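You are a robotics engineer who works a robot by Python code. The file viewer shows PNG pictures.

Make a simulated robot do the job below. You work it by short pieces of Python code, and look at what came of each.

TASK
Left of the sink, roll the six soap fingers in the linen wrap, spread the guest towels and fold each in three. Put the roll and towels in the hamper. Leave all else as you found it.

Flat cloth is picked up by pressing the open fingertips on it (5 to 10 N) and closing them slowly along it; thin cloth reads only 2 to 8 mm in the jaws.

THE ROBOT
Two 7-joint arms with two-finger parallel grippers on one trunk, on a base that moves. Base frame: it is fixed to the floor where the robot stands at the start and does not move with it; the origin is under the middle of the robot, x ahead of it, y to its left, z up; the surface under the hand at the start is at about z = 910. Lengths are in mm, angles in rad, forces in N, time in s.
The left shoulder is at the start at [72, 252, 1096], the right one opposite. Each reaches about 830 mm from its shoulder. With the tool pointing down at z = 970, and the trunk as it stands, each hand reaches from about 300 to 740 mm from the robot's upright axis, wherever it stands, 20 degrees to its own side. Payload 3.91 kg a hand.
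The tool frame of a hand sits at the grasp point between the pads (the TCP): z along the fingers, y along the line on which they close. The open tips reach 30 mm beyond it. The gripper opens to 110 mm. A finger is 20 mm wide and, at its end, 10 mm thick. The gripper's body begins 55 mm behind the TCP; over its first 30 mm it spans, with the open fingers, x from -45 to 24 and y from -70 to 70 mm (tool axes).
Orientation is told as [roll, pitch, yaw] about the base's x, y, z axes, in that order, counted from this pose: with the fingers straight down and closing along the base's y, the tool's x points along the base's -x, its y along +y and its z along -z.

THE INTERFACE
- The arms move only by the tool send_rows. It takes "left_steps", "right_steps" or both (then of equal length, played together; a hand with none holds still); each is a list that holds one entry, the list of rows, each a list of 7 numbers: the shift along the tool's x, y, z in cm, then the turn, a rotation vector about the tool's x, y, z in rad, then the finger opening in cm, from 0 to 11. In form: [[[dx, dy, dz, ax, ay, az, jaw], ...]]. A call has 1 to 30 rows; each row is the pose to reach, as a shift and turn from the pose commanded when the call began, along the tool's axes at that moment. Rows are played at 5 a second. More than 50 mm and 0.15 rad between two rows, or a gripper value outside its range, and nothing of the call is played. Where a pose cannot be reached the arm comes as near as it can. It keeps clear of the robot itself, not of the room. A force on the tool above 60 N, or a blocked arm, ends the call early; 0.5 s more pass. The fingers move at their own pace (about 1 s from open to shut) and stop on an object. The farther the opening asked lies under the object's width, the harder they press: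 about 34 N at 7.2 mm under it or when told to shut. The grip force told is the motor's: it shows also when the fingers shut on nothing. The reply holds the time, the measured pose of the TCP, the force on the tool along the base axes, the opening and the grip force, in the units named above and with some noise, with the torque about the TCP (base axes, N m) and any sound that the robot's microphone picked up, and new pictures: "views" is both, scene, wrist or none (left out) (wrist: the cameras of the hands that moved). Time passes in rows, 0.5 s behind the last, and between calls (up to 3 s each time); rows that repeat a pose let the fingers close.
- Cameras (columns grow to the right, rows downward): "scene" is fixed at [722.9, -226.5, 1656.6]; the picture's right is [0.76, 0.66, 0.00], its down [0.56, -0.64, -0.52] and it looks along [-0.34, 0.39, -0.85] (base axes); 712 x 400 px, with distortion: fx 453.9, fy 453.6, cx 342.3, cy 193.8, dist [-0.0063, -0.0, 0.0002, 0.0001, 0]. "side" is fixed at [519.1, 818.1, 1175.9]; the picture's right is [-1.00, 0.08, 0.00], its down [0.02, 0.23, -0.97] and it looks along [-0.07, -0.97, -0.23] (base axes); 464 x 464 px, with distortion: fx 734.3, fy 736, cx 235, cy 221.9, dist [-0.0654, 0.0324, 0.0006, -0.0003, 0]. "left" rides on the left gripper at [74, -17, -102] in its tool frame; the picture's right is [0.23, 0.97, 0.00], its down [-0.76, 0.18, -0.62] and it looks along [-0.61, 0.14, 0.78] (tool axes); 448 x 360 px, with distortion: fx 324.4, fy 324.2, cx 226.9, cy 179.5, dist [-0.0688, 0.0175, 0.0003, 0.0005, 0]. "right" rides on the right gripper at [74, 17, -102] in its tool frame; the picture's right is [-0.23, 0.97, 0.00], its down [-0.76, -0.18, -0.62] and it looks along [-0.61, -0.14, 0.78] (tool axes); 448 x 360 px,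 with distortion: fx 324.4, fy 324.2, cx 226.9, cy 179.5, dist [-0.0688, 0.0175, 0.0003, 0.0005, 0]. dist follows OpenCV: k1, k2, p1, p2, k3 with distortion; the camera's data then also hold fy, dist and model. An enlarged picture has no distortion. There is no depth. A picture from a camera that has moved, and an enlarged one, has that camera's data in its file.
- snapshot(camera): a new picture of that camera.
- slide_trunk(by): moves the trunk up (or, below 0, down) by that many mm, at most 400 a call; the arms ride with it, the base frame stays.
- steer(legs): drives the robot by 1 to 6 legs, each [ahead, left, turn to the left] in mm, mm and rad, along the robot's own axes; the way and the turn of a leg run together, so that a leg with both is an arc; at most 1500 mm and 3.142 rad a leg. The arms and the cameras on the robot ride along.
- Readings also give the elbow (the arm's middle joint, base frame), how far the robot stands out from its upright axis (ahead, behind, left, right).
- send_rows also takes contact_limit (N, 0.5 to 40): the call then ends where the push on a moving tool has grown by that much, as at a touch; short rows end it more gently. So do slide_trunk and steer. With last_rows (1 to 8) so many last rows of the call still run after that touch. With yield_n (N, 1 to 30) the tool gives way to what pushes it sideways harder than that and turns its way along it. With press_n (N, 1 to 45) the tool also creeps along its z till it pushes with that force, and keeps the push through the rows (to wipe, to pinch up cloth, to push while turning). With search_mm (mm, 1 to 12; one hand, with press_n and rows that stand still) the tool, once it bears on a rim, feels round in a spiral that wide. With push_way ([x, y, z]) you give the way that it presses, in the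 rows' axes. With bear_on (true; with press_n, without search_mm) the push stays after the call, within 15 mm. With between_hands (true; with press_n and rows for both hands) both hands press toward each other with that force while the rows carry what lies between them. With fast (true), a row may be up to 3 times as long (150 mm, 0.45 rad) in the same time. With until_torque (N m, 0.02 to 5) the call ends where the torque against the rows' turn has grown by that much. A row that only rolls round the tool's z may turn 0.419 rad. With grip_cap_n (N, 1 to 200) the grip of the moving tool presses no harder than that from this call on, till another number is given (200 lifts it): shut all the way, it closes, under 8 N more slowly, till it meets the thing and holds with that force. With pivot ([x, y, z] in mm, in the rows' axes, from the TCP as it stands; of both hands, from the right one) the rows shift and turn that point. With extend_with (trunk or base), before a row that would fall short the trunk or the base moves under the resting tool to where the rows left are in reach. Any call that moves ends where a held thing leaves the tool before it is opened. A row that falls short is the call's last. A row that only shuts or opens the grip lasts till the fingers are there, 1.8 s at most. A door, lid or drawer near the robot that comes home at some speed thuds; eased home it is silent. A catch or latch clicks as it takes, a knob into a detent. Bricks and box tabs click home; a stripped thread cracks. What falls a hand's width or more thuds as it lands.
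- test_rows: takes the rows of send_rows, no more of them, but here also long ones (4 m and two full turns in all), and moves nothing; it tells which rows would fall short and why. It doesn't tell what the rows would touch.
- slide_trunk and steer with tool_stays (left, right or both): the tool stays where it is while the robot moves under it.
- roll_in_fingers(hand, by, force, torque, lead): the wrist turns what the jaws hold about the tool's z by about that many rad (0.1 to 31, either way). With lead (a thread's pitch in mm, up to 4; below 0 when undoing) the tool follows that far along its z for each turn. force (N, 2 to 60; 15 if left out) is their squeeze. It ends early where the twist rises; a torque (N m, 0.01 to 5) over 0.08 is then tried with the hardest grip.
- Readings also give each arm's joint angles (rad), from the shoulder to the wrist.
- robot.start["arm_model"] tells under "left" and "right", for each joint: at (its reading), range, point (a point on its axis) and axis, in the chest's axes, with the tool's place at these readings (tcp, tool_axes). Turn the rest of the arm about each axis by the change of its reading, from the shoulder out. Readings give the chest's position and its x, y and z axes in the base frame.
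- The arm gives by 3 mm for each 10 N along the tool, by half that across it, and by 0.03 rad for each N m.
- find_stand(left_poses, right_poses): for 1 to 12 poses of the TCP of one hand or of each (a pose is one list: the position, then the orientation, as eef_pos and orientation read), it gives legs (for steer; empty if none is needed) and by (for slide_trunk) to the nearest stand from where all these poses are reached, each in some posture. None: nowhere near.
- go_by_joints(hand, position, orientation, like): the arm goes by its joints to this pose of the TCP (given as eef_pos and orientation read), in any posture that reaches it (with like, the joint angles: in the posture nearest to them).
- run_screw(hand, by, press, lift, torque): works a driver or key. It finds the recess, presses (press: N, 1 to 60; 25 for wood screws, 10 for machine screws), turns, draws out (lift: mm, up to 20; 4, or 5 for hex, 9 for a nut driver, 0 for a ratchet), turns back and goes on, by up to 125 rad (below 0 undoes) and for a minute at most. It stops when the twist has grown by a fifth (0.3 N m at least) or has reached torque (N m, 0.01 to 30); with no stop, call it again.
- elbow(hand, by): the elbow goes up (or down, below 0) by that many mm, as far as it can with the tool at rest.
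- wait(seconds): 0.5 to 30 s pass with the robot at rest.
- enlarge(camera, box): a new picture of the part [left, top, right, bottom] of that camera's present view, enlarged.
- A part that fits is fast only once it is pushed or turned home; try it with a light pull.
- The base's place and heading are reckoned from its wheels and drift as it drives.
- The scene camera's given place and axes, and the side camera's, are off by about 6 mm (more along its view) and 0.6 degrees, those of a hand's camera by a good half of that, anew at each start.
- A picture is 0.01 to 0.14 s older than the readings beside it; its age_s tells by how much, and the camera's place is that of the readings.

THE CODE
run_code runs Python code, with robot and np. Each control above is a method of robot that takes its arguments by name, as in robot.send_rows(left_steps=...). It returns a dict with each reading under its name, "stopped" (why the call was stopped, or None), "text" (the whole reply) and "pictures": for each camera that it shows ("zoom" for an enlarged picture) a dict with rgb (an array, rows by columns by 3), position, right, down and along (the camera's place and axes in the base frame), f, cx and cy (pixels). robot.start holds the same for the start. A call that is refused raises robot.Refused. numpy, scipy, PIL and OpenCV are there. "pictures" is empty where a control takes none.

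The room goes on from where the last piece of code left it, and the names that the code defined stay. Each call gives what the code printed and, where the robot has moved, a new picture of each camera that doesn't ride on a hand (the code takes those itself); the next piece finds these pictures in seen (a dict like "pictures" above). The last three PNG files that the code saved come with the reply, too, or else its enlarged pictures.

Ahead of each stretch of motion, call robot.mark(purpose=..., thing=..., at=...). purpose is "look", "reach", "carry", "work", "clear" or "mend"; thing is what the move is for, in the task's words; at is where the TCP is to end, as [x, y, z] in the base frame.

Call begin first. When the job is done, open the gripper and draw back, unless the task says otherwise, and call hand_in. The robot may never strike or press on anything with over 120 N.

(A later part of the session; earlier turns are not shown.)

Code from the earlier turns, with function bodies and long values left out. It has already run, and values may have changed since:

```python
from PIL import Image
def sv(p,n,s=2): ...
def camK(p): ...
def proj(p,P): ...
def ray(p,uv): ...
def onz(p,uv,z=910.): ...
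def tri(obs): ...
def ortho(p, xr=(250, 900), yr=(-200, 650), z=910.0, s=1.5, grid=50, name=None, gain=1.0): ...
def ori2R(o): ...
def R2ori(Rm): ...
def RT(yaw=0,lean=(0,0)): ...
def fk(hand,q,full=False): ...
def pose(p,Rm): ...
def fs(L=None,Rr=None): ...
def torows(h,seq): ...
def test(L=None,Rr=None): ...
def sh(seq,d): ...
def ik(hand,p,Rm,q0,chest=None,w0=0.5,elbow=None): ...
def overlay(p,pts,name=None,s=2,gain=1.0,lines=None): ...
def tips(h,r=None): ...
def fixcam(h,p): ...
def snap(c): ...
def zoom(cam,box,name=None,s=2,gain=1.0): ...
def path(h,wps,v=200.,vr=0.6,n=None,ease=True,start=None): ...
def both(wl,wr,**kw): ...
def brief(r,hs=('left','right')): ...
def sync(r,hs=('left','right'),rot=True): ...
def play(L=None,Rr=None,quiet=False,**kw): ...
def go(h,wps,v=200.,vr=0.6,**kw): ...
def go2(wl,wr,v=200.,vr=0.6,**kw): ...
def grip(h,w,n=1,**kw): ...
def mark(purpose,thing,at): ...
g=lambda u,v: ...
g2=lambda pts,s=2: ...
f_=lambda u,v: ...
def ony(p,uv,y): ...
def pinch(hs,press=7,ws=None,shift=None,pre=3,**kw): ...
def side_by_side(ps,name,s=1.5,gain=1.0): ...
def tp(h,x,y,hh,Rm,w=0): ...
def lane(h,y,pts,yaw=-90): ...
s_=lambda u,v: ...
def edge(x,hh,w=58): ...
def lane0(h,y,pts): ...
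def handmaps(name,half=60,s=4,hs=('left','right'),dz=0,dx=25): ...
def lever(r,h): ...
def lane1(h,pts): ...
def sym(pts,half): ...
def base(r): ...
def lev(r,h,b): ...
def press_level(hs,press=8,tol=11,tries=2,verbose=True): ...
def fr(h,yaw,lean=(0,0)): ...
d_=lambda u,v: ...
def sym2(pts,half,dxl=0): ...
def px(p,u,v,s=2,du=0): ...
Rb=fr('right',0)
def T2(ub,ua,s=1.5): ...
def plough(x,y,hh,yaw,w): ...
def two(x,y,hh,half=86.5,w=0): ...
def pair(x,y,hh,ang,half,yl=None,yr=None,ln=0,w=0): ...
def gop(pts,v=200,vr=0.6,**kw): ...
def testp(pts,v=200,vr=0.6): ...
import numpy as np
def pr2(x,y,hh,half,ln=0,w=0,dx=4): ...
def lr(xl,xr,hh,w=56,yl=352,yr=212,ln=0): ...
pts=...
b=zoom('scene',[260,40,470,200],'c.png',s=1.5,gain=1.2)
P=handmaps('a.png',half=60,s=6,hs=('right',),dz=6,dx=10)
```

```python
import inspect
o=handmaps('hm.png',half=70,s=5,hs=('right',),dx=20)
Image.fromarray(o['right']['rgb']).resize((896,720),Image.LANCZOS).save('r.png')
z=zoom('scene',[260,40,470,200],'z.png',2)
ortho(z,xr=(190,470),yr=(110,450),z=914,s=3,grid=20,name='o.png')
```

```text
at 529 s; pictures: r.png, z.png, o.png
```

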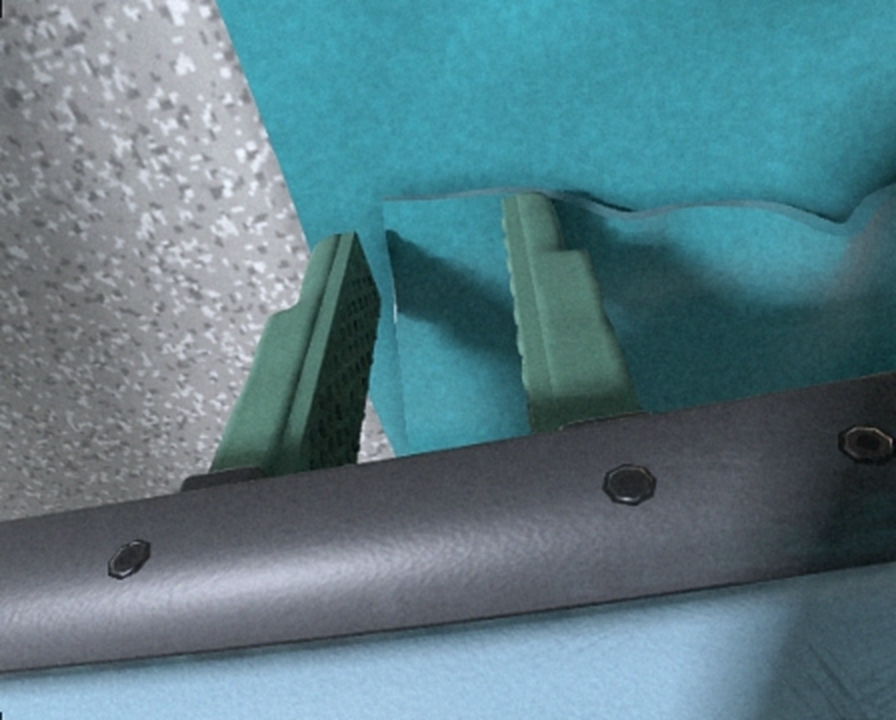

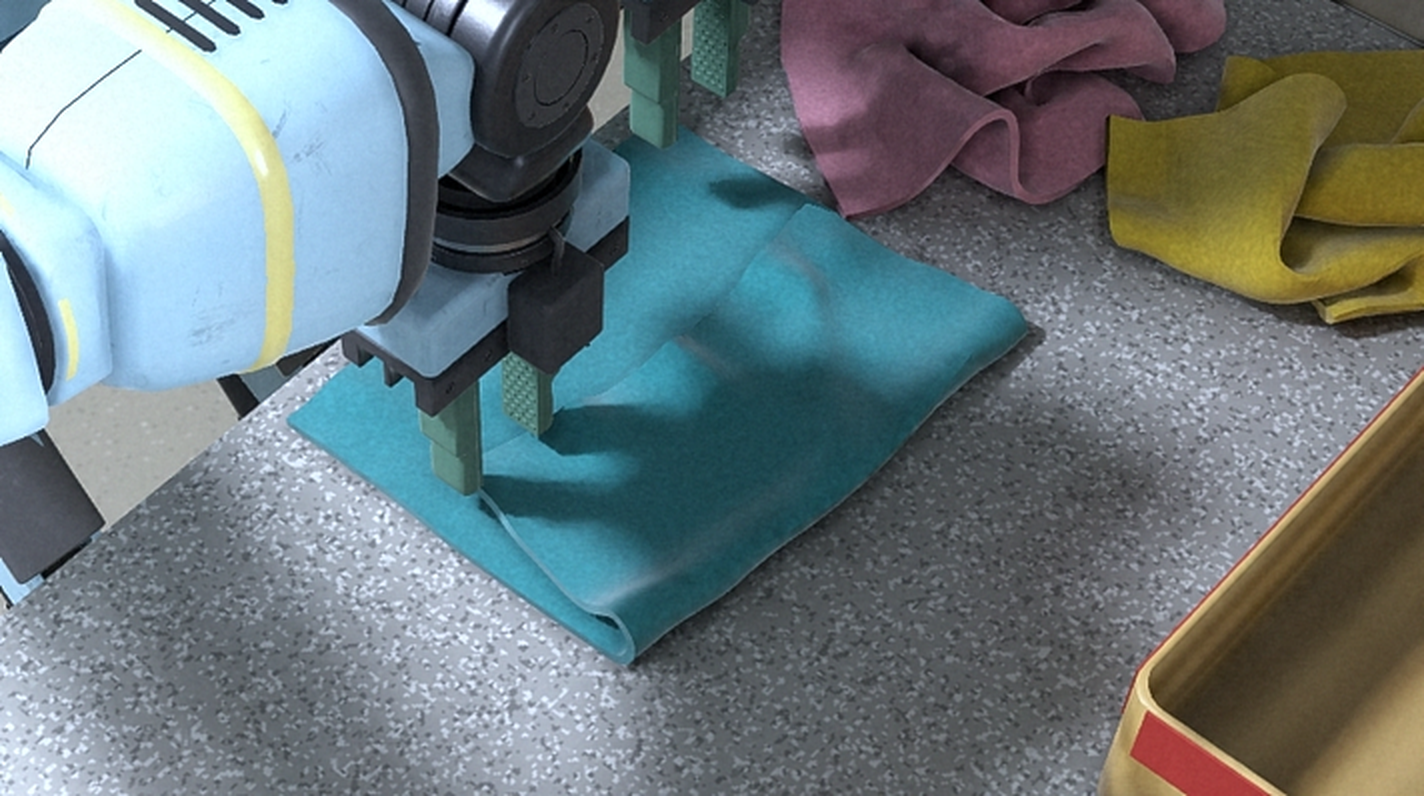

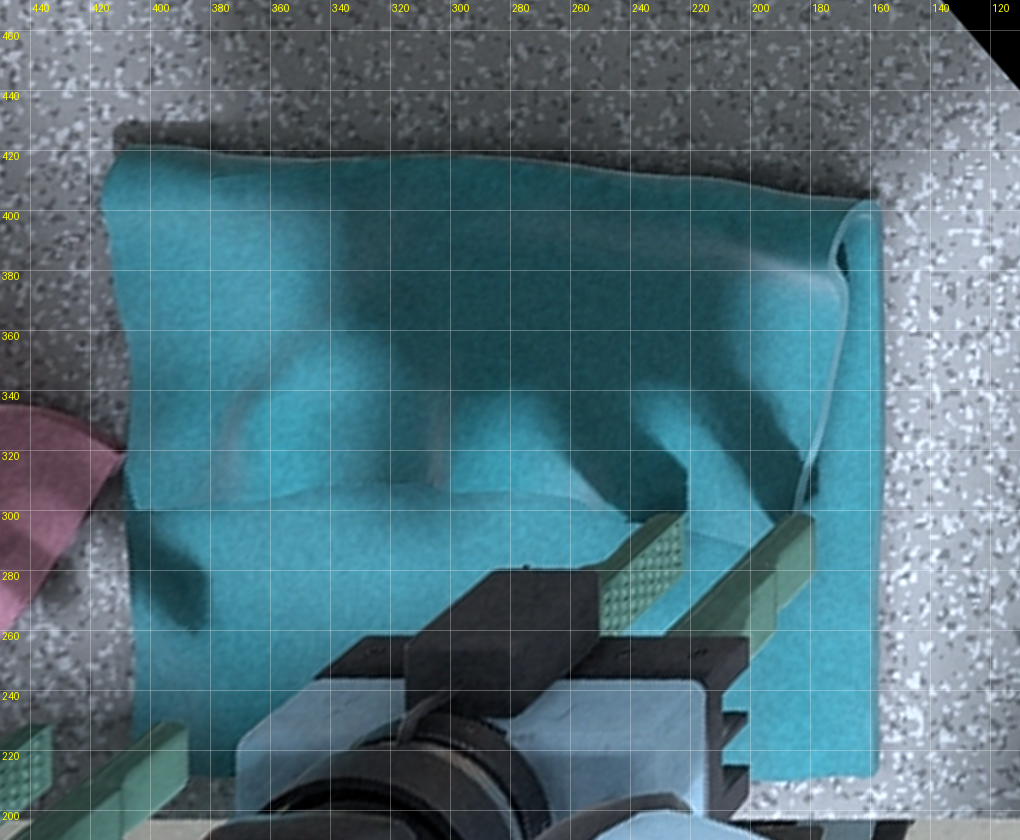

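```python
o=handmaps('hm.png',half=60,s=6,hs=('right',),dx=0,dz=4)
print(tips('right'))
z=zoom('side',[200,260,464,464],'s.png',2,1.3)
```

```text
[[296.2  206.49 936.69]
 [296.2  174.69 936.91]
 [316.2  206.49 936.69]
 [316.2  174.69 936.91]]
at 529 s; pictures: hm.png, s.png
```

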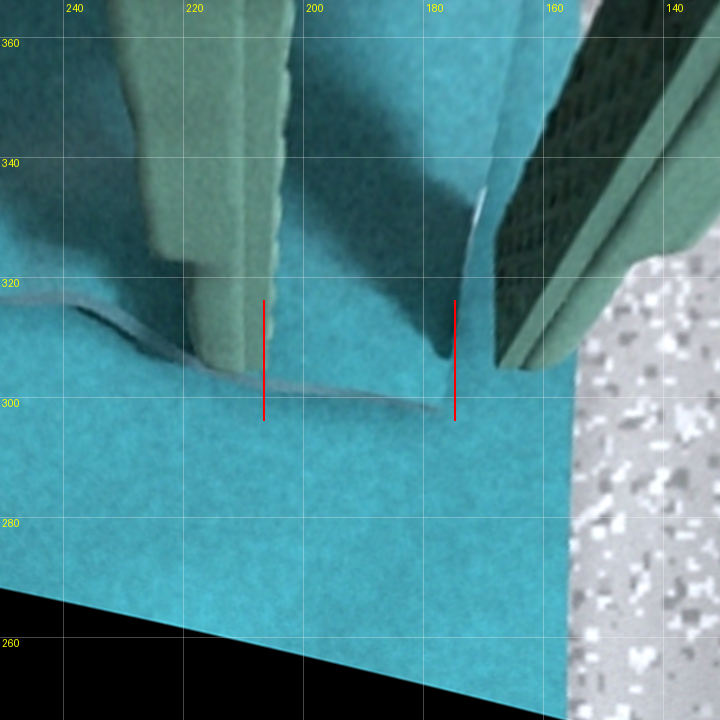

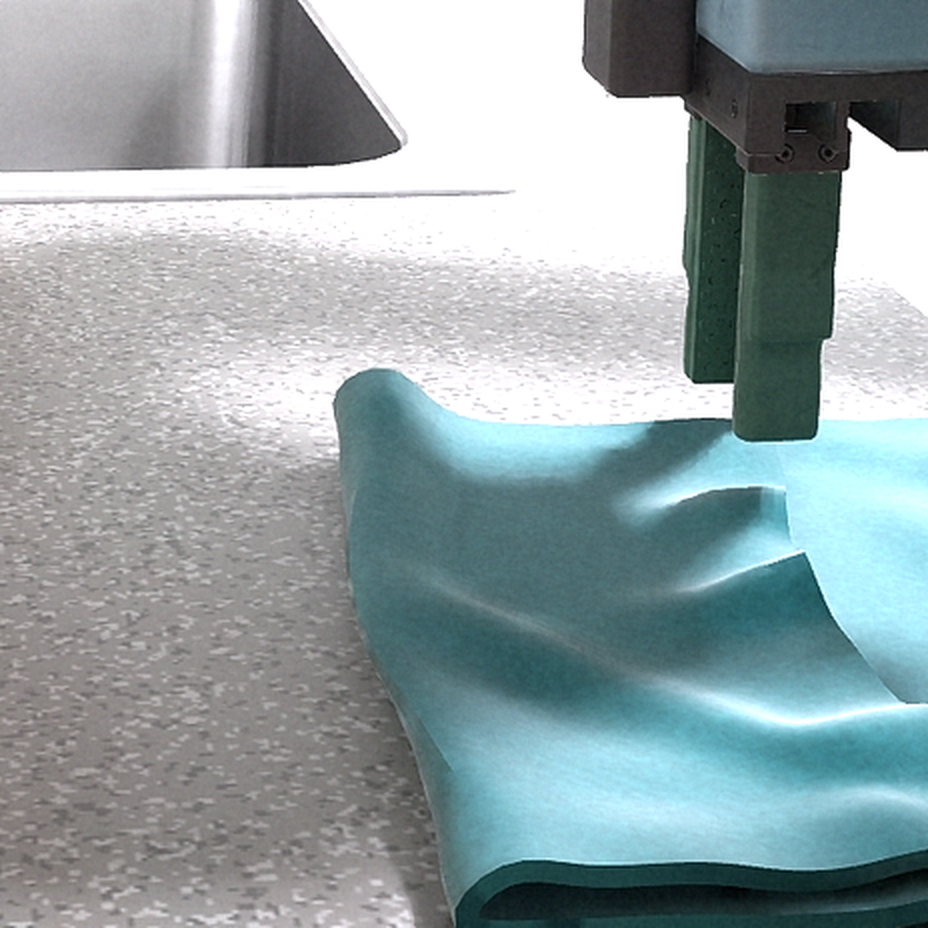

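```python
for ly in (2.6,-2.6):
    Rm=fr('right',0,(0,ly)); print(ly,[ (Rm@np.array([0,sy*16,0])).round(2) for sy in (1,-1)])
ly=2.6 if (fr('right',0,(0,2.6))@np.array([0,16,0]))[2]>0 else -2.6
Rc=fr('right',0,(0,ly))
mark('mend','teal guest towel',tp('right',314,186.5,4,Rc)[0])
go('right',[tp('right',314,186.5,12,Rc,30),tp('right',314,186.5,5,Rc,30)],v=80)
r=pinch(['right'],press=4,cap=20,shift={'right':(0,13,0)})
o=handmaps('hm.png',half=60,s=6,hs=('right',),dx=0,dz=4)
Image.fromarray(o['right']['rgb']).resize((896,720),Image.LANCZOS).save('r.png')
z=zoom('scene',[290,90,390,190],'z.png',2)
```

```text
2.6 [array([ 0.  , 15.98, -0.84]), array([  0.  , -15.98,   0.84])]
-2.6 [array([ 0.  , 15.99,  0.61]), array([  0.  , -15.99,  -0.61])]
right p [314.4, 186.5, 948.3] o [0.044, 0.0, 0.002] F [-0.3, -0.8, 7.8] w 27.8 g 0.6 q [2.42, 0.57, -1.78, 2.14, -1.35, 1.36, -1.62]
TEXT ["right joints allow a turn about the tool's z of: [4.887, -1.396]"]
right p [313.6, 198.6, 950.8] o [0.04, -0.002, 0.003] F [-2.2, -1.1, 6.6] w 3.9 g 34.5 q [2.42, 0.54, -1.77, 2.12, -1.35, 1.36, -1.61]
TEXT ["right joints allow a turn about the tool's z of: [4.887, -1.396]"]
at 532 s; pictures: scene, side, hm.png, r.png, z.png
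```

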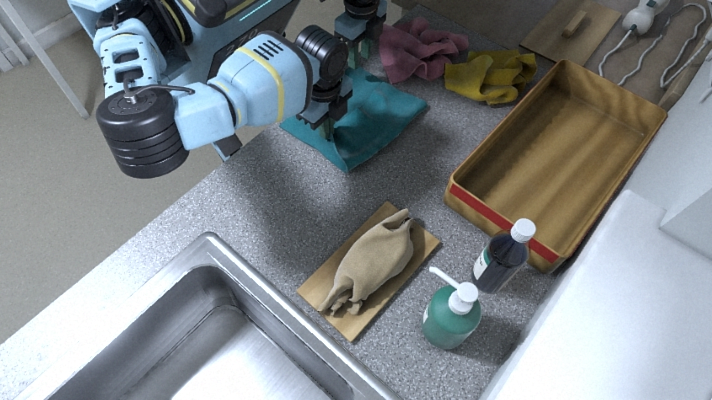

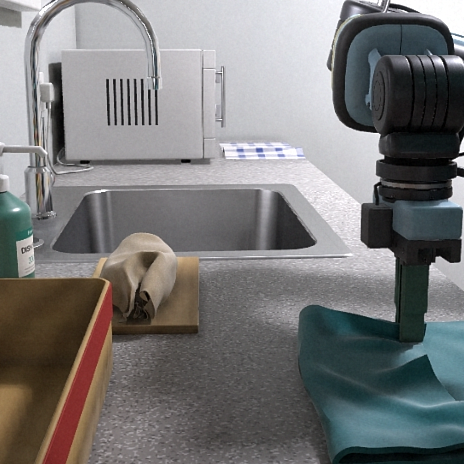

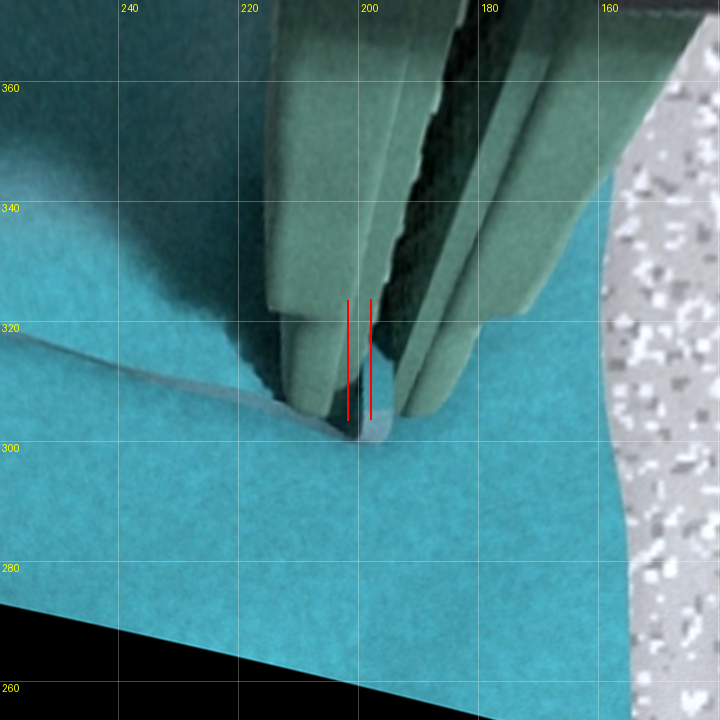

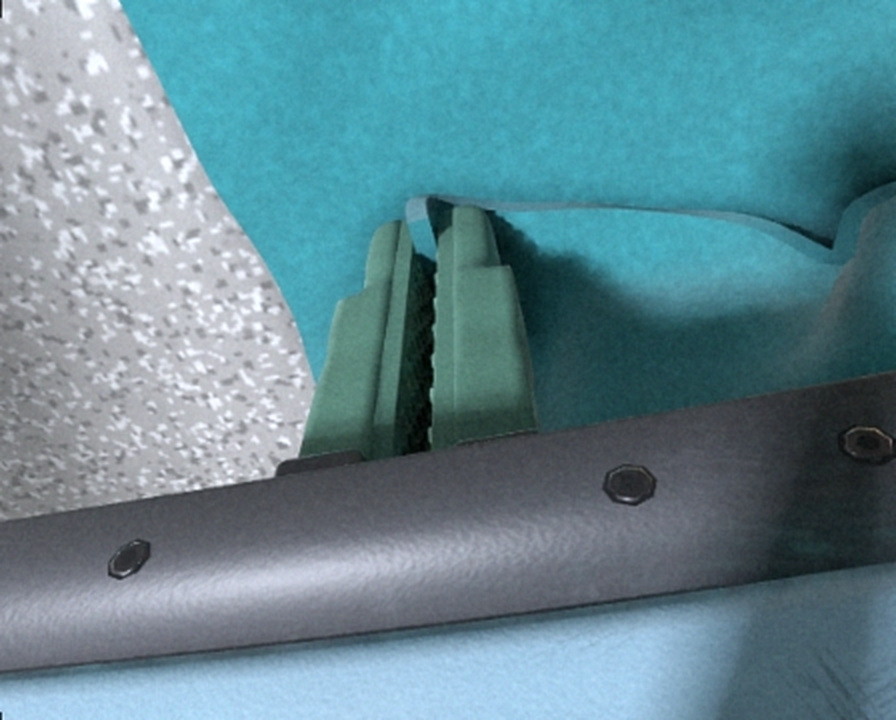

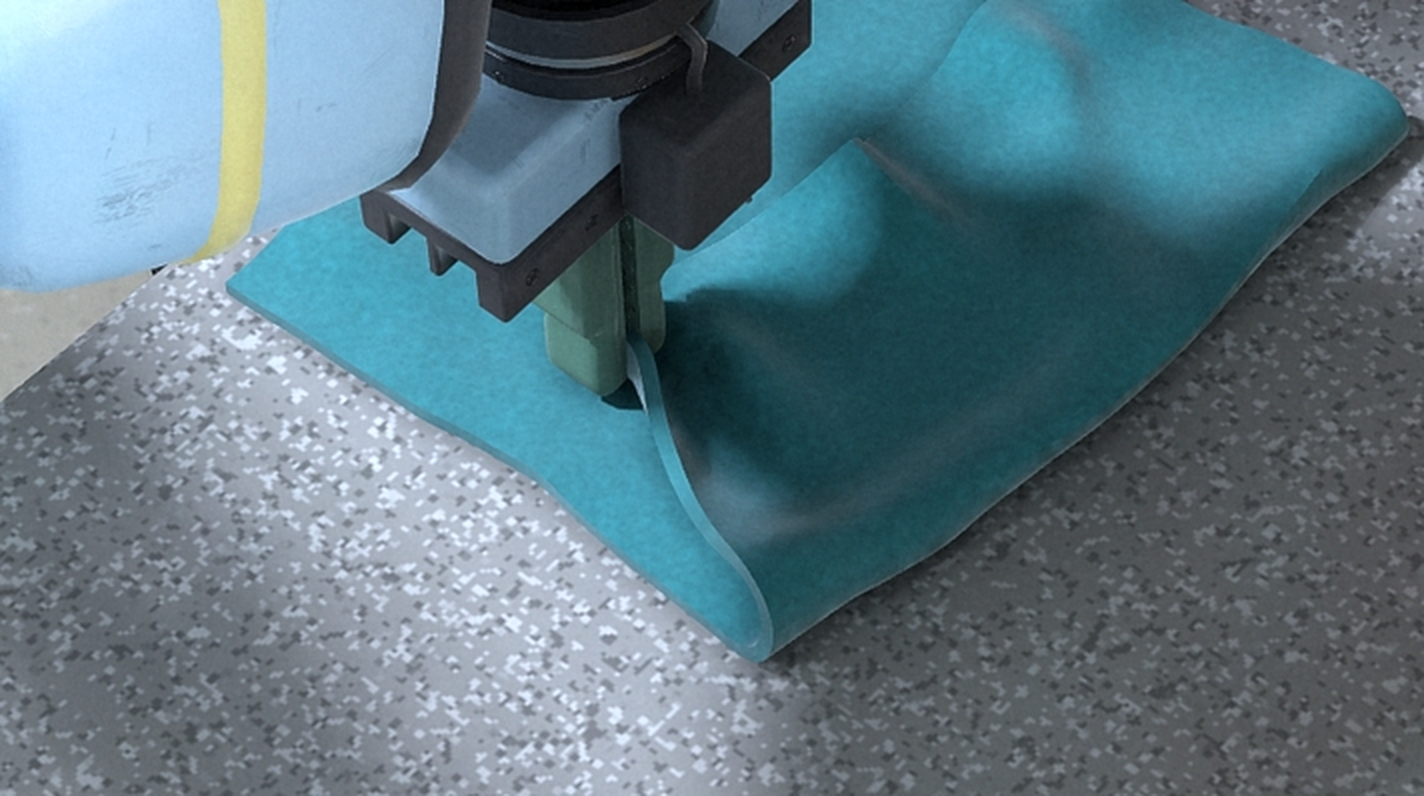

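```python
mark('mend','teal guest towel',tp('right',342,178,14,Rb)[0])
go('right',[tp('right',316,197,20,Rb,0),tp('right',332,184,30,Rb,0),tp('right',343,177,18,Rb,0)],v=60)
z=zoom('scene',[260,40,470,200],'z.png',2)
ortho(z,xr=(190,470),yr=(110,450),z=914,s=3,grid=20,name='o.png')
z=zoom('side',[200,260,464,464],'s.png',2,1.3)
```

```text
right p [343.4, 176.9, 960.7] o [-0.007, -0.003, -0.002] F [0.2, -0.3, 0.5] w 3.3 g 18.6 q [2.43, 0.56, -1.77, 2.04, -1.33, 1.44, -1.71]
TEXT ["right joints allow a turn about the tool's z of: [4.887, -1.222]"]
at 534 s; pictures: scene, side, z.png, o.png, s.png
```

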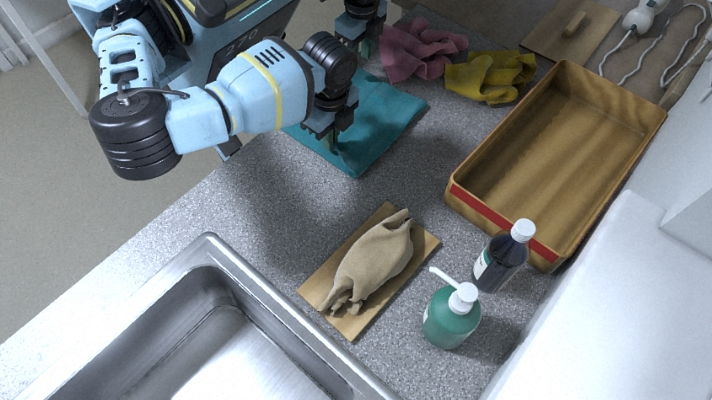

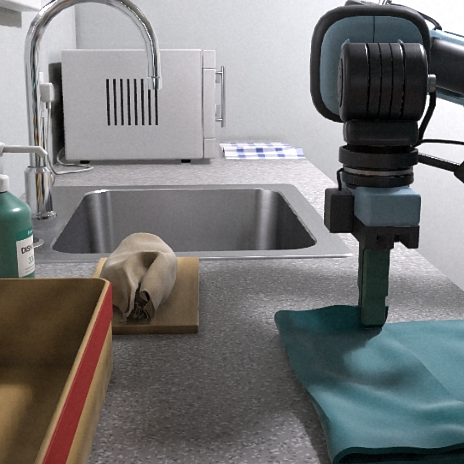

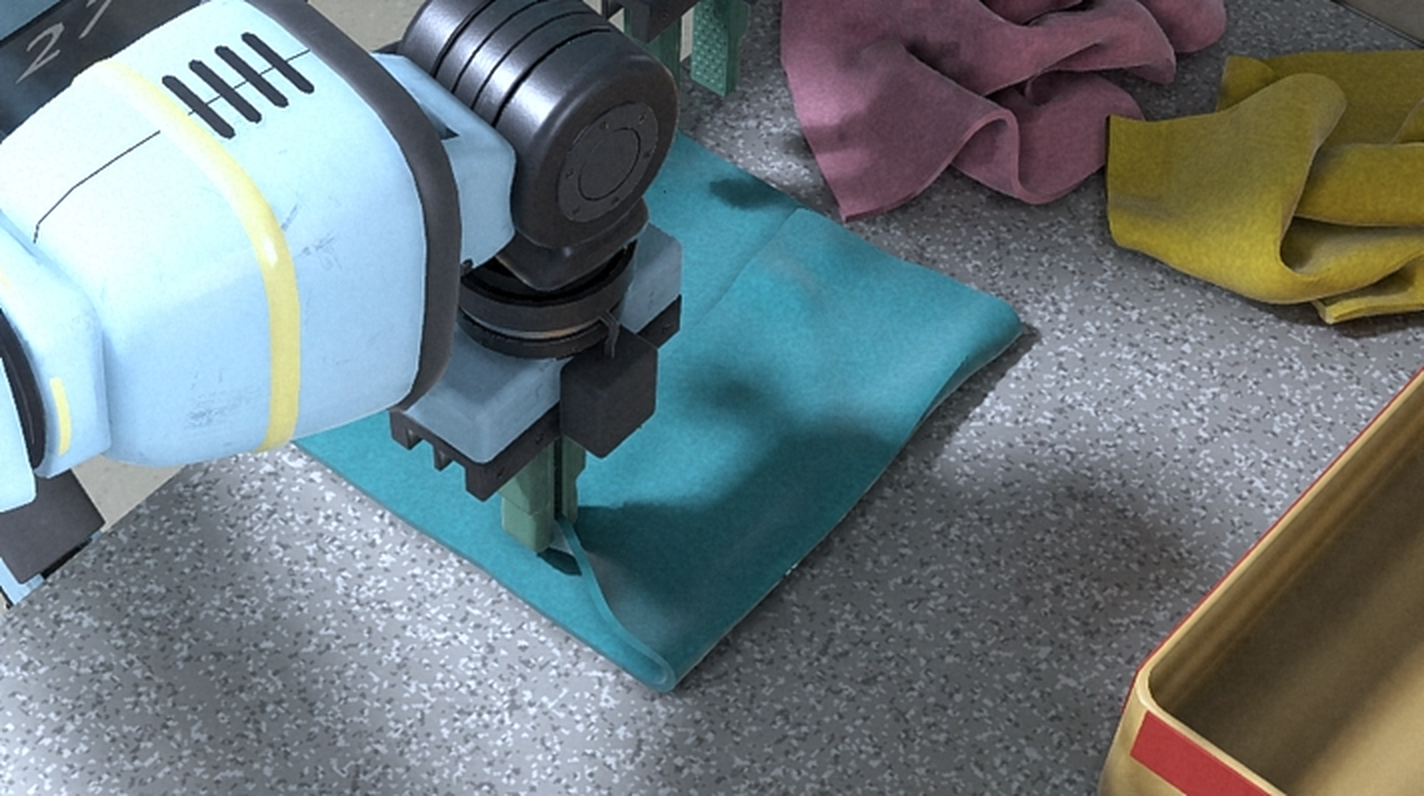

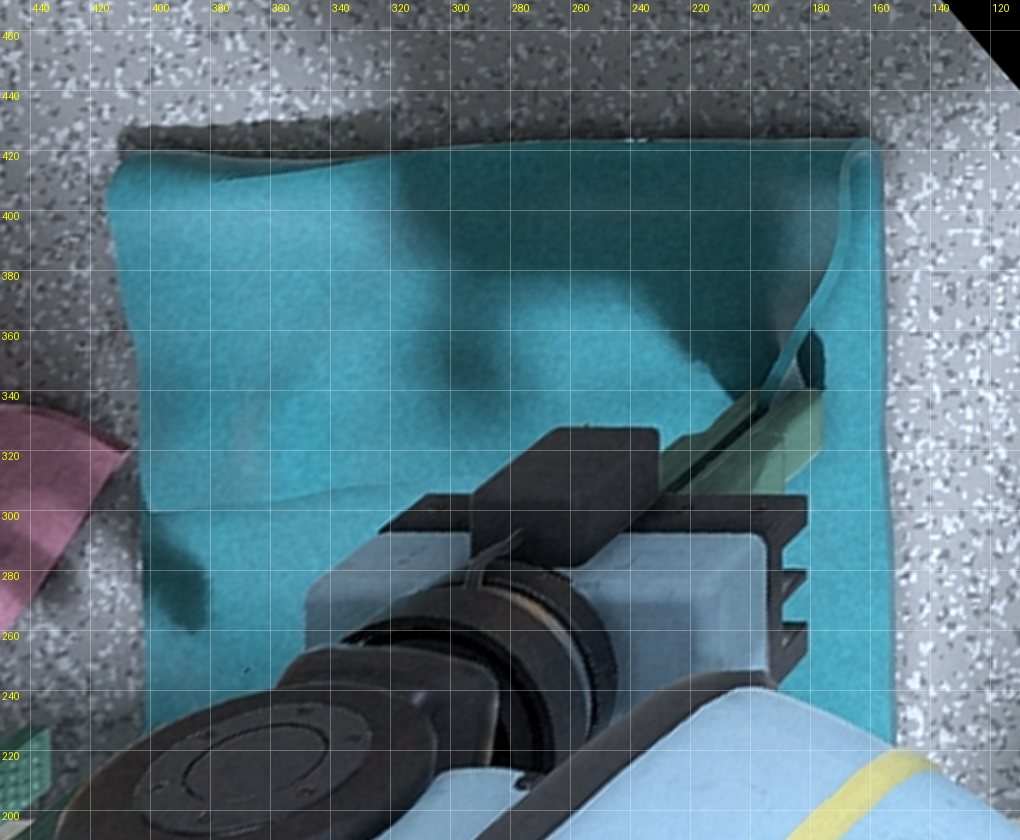

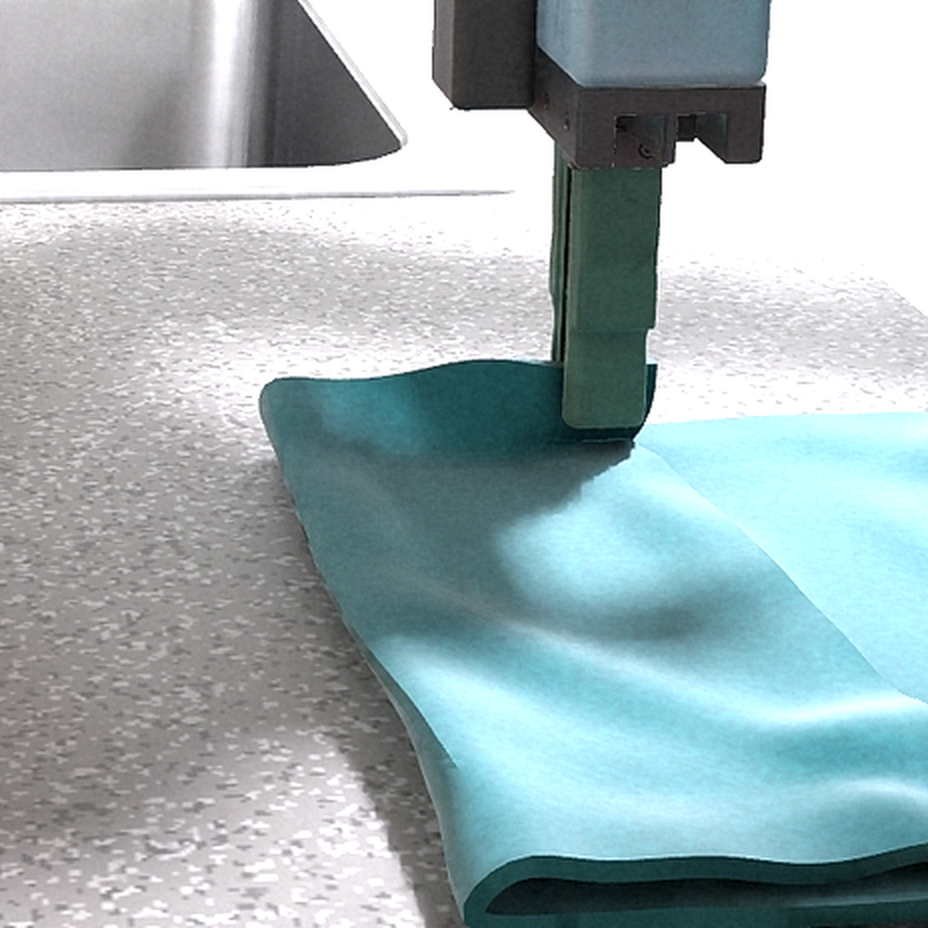

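```python
mark('clear','teal guest towel',tp('right',343,166,34,Rb)[0])
go('right',[tp('right',343,166,17,Rb,30),tp('right',340,164,36,Rb,34)],v=70)
Rle=fr('left',0,(0,2.6)); Rre=fr('right',0,(0,-2.6))
mark('reach','teal guest towel',tp('right',226,162,24,Rre)[0])
go2([tp('left',240,380,42,Rle,34),tp('left',222,386,24,Rle,34)],[tp('right',270,162,42,Rre,34),tp('right',226,162,24,Rre,34)],v=150)
o=handmaps('hm.png',half=60,s=5,dx=0,dz=3)
z=zoom('scene',[260,40,470,200],'z.png',2)
ortho(z,xr=(190,470),yr=(110,450),z=914,s=3,grid=20,name='o.png')
print(tips('left'),tips('right'))
```

```text
right p [340.5, 164.5, 978.2] o [-0.007, -0.003, -0.002] F [0.6, -0.2, 0.0] w 32.6 g 0.0 q [2.47, 0.6, -1.76, 2.05, -1.29, 1.46, -1.74]
TEXT ["right joints allow a turn about the tool's z of: [4.887, -1.222]"]
left p [221.9, 387.1, 959.8] o [-0.028, -0.003, 0.002] F [0.3, 0.1, -0.7] w 34.6 g 0.0 q [2.5, 0.58, -1.73, 2.44, 1.83, -1.34, 1.81]
right p [226.8, 161.3, 966.4] o [0.04, 0.0, -0.002] F [0.5, -0.2, 0.2] w 32.6 g 0.0 q [2.5, 0.67, -1.72, 2.45, -1.29, 1.36, -1.41]
TEXT ["left joints allow a turn about the tool's z of: [4.887, -1.396]", "right joints allow a turn about the tool's z of: [4.538, -1.571]"]
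[[211.96 403.53 929.3 ]
 [212.02 368.95 930.27]
 [231.96 403.57 929.36]
 [232.02 368.99 930.33]] [[216.83 178.81 937.08]
 [216.77 146.23 935.77]
 [236.83 178.77 937.08]
 [236.77 146.19 935.77]]
at 537 s; pictures: scene, side, hm.png, z.png, o.png
```

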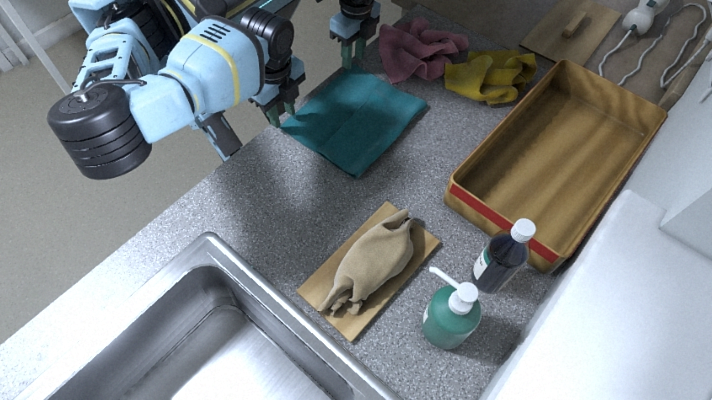

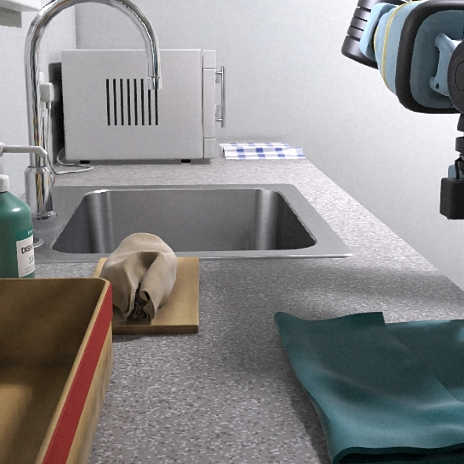

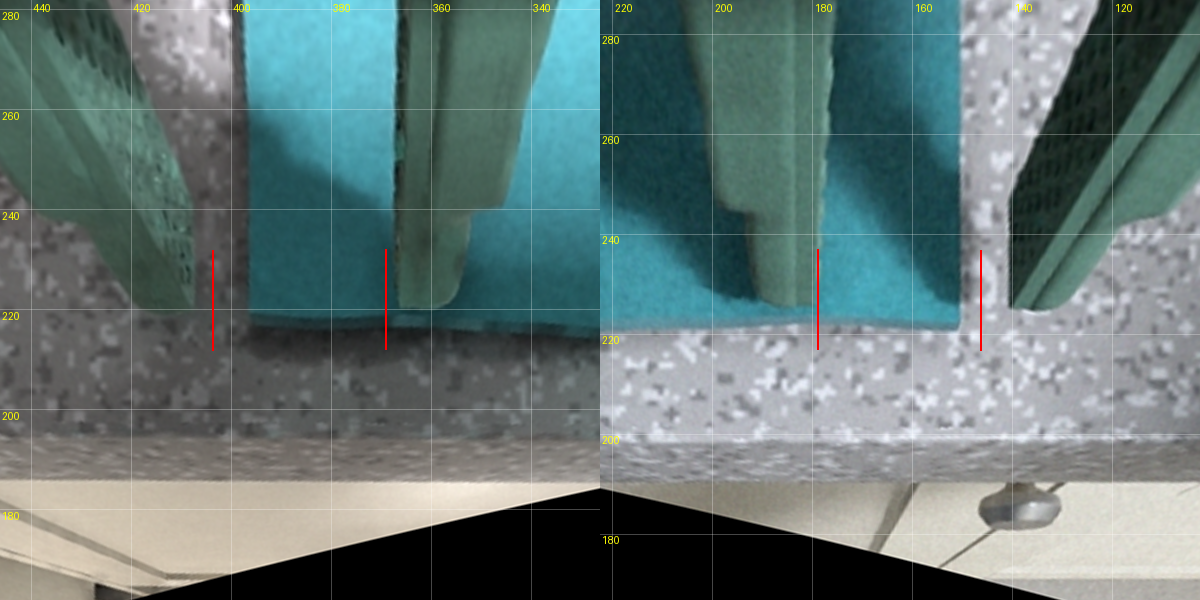

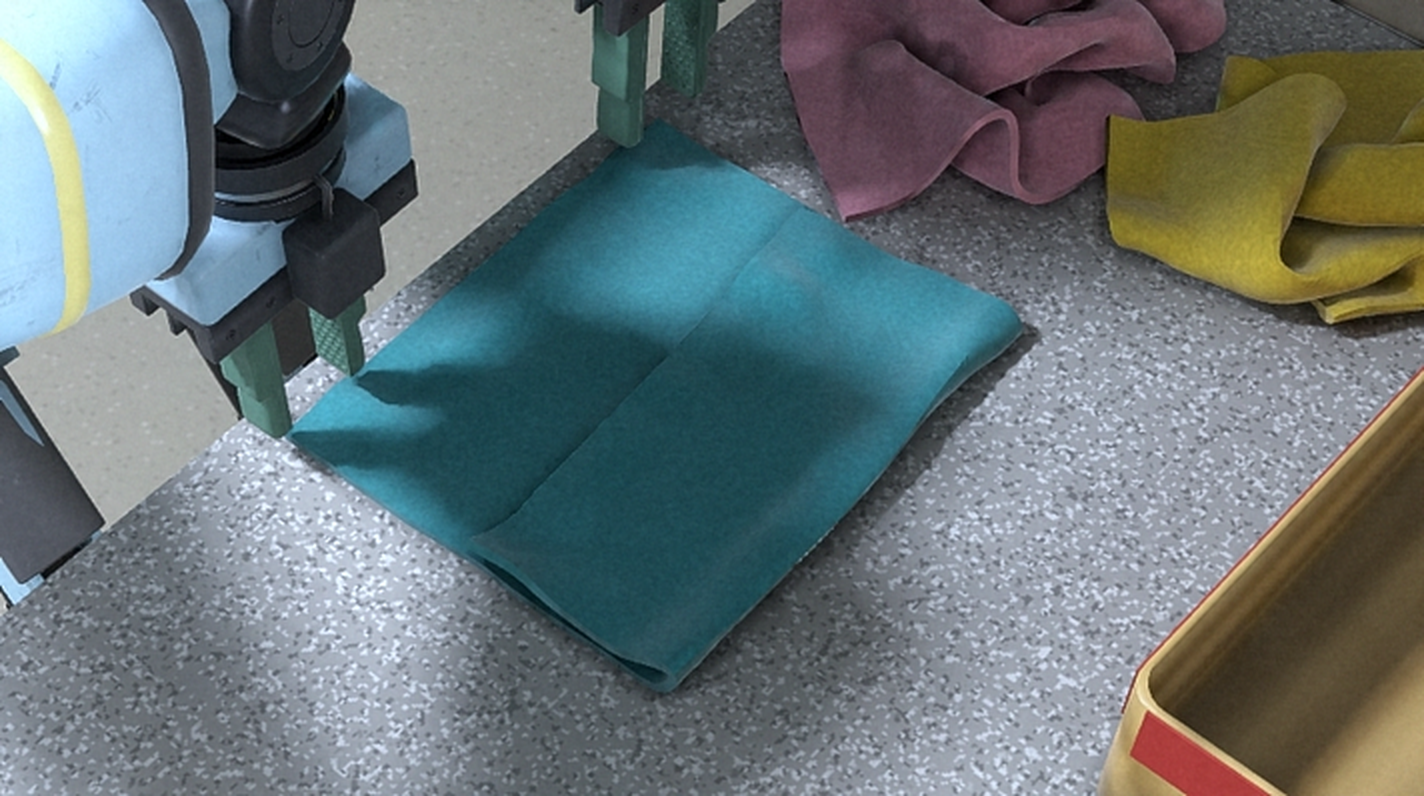

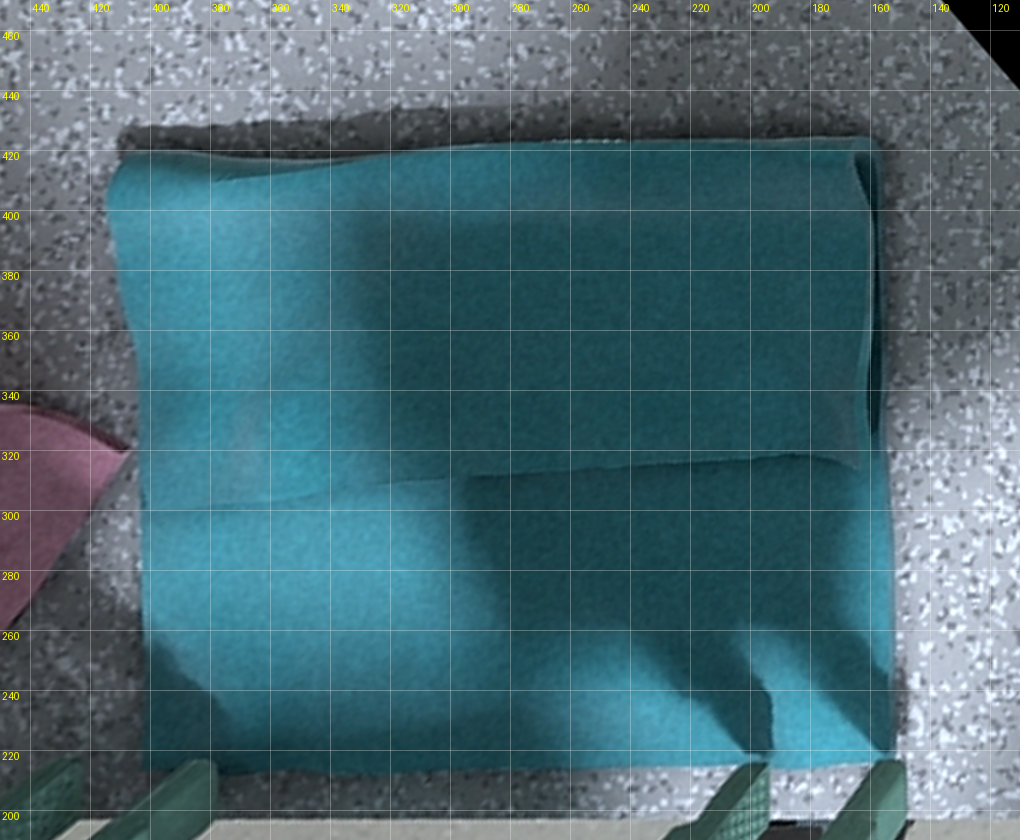

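```python
def fp(x,hh,ln,w=0,yl=371.5,yr=176,dxr=4): return (tp('left',x,yl,hh,fr('left',0,(ln,0)),w),tp('right',x+dxr,yr,hh,fr('right',0,(ln,0)),w))
print(fr('left',0,(40,0))[:,2])
FOLD2=[fp(227,22,3),fp(246,58,14),fp(282,82,28),fp(325,80,43),fp(366,58,55)]
print(testp(FOLD2,v=130,vr=0.55))
mark('reach','teal guest towel',tp('right',228,162.3,3,Rre)[0])
go2([tp('left',224,385,5,Rle,34)],[tp('right',228,162.3,5,Rre,34)],v=70)
r=pinch(['left','right'],press=6,cap=20,shift={'left':(0,-14,0),'right':(0,14,0)})
o=handmaps('hm.png',half=60,s=5,dx=0,dz=3)
z=zoom('scene',[260,40,470,200],'z.png',2)
```

```text
[-0.64  0.02 -0.77]
(11, 'every row is in reach')
left p [224.2, 386.3, 941.6] o [-0.03, -0.005, 0.004] F [0.6, 0.0, 3.2] w 34.6 g 0.1 q [2.47, 0.56, -1.78, 2.44, 1.77, -1.3, 1.82]
right p [229.1, 161.1, 947.9] o [0.04, 0.002, -0.002] F [0.6, -0.4, 0.2] w 32.6 g 0.1 q [2.46, 0.67, -1.75, 2.46, -1.36, 1.34, -1.4]
TEXT ["left joints allow a turn about the tool's z of: [4.887, -1.396]", "right joints allow a turn about the tool's z of: [4.538, -1.571]"]
left p [224.5, 371.8, 941.8] o [-0.024, -0.003, -0.002] F [0.6, 1.3, 5.7] w 2.5 g 20.8 q [2.47, 0.51, -1.77, 2.4, 1.77, -1.3, 1.84]
right p [228.3, 174.6, 945.7] o [0.04, -0.005, -0.005] F [0.6, -1.3, 6.1] w 3.5 g 21.0 q [2.45, 0.61, -1.75, 2.44, -1.38, 1.34, -1.36]
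TEXT ["left joints allow a turn about the tool's z of: [4.887, -1.222]", "right joints allow a turn about the tool's z of: [4.538, -1.571]"]
at 540 s; pictures: scene, side, hm.png, z.png
```

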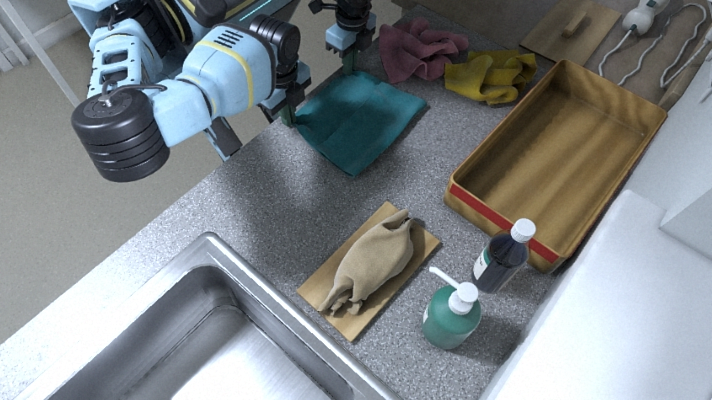

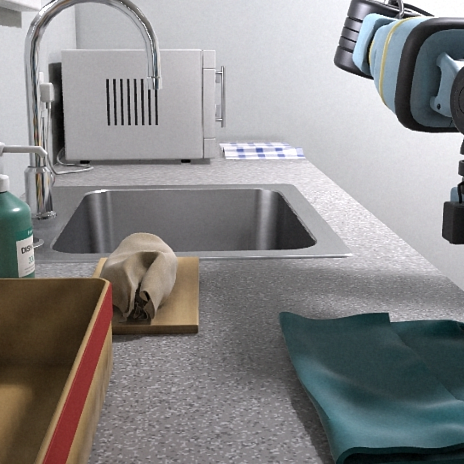

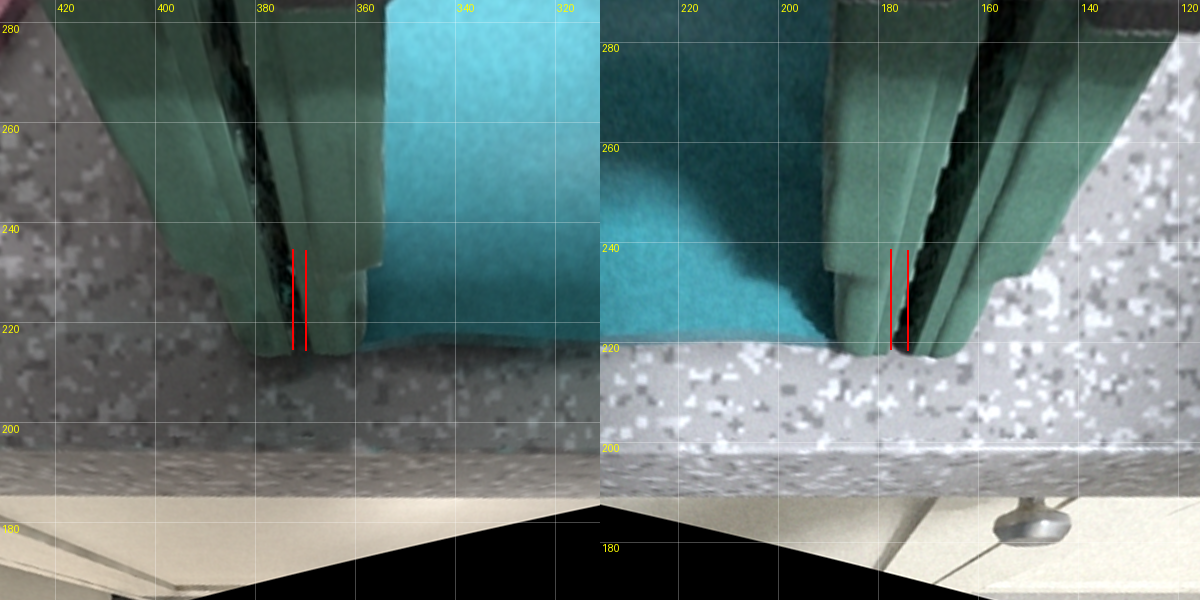

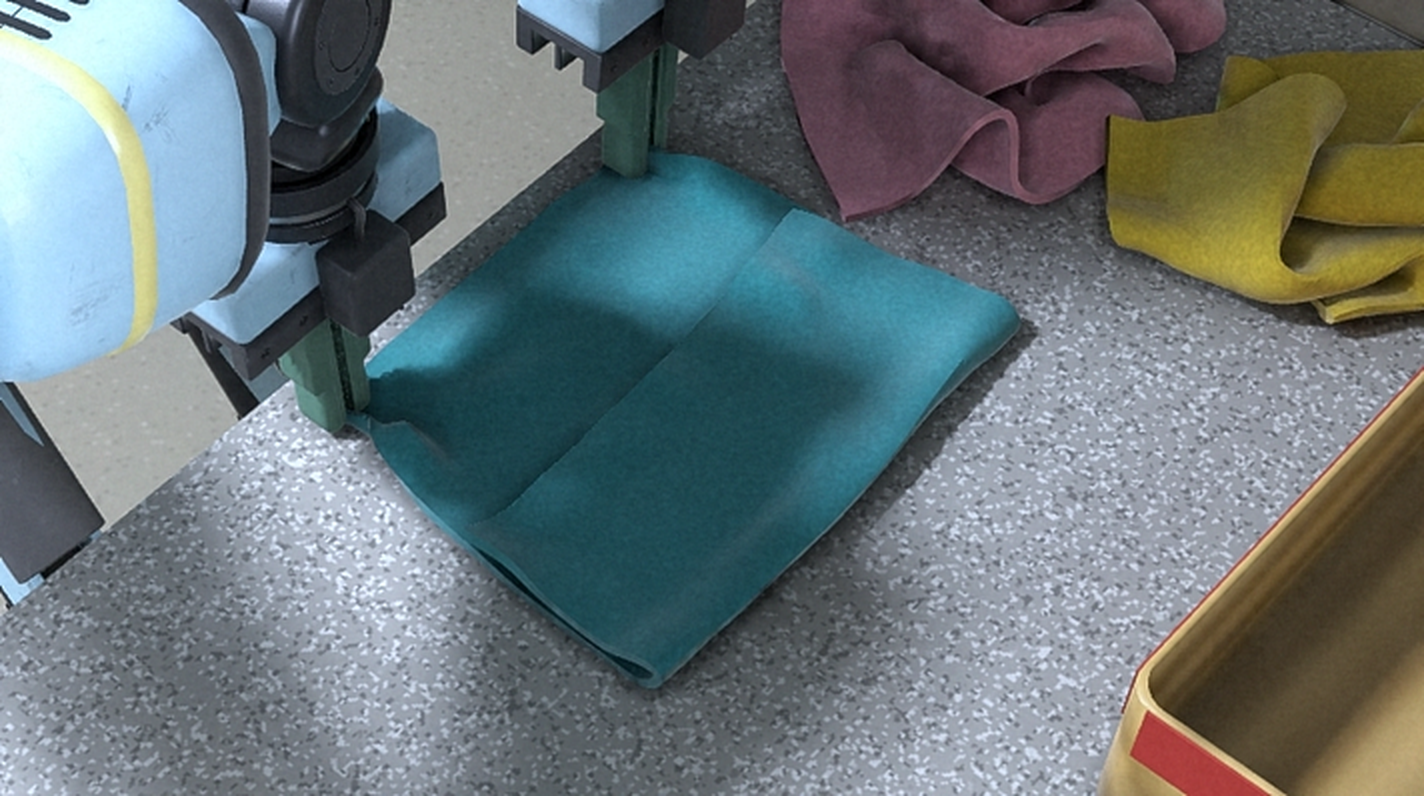

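```python
mark('work','teal guest towel',FOLD2[2][0][0])
gop(FOLD2[:3],v=120,vr=0.55)
z=zoom('scene',[260,30,470,190],'z.png',2,1.2)
pl=snap('left');pr=snap('right')
Image.fromarray(np.hstack([pl['rgb'],pr['rgb']])).resize((1568,630),Image.LANCZOS).save('r.png')
z=zoom('side',[200,200,464,464],'s.png',2,1.3)
```

```text
left p [295.7, 371.2, 1016.3] o [0.019, 0.487, 0.007] F [0.2, -0.2, -0.4] w 2.4 g 20.5 q [2.39, 0.47, -1.66, 1.83, 2.31, -1.68, 1.37]
right p [300.1, 176.9, 1021.0] o [-0.003, 0.491, 0.003] F [0.2, -0.4, 0.1] w 2.8 g 18.8 q [2.4, 0.53, -1.66, 1.84, -0.83, 1.7, -1.82]
TEXT ["left joints allow a turn about the tool's z of: [4.538, -2.094]", "right joints allow a turn about the tool's z of: [5.236, -1.396]"]
at 542 s; pictures: scene, side, z.png, r.png, s.png
```

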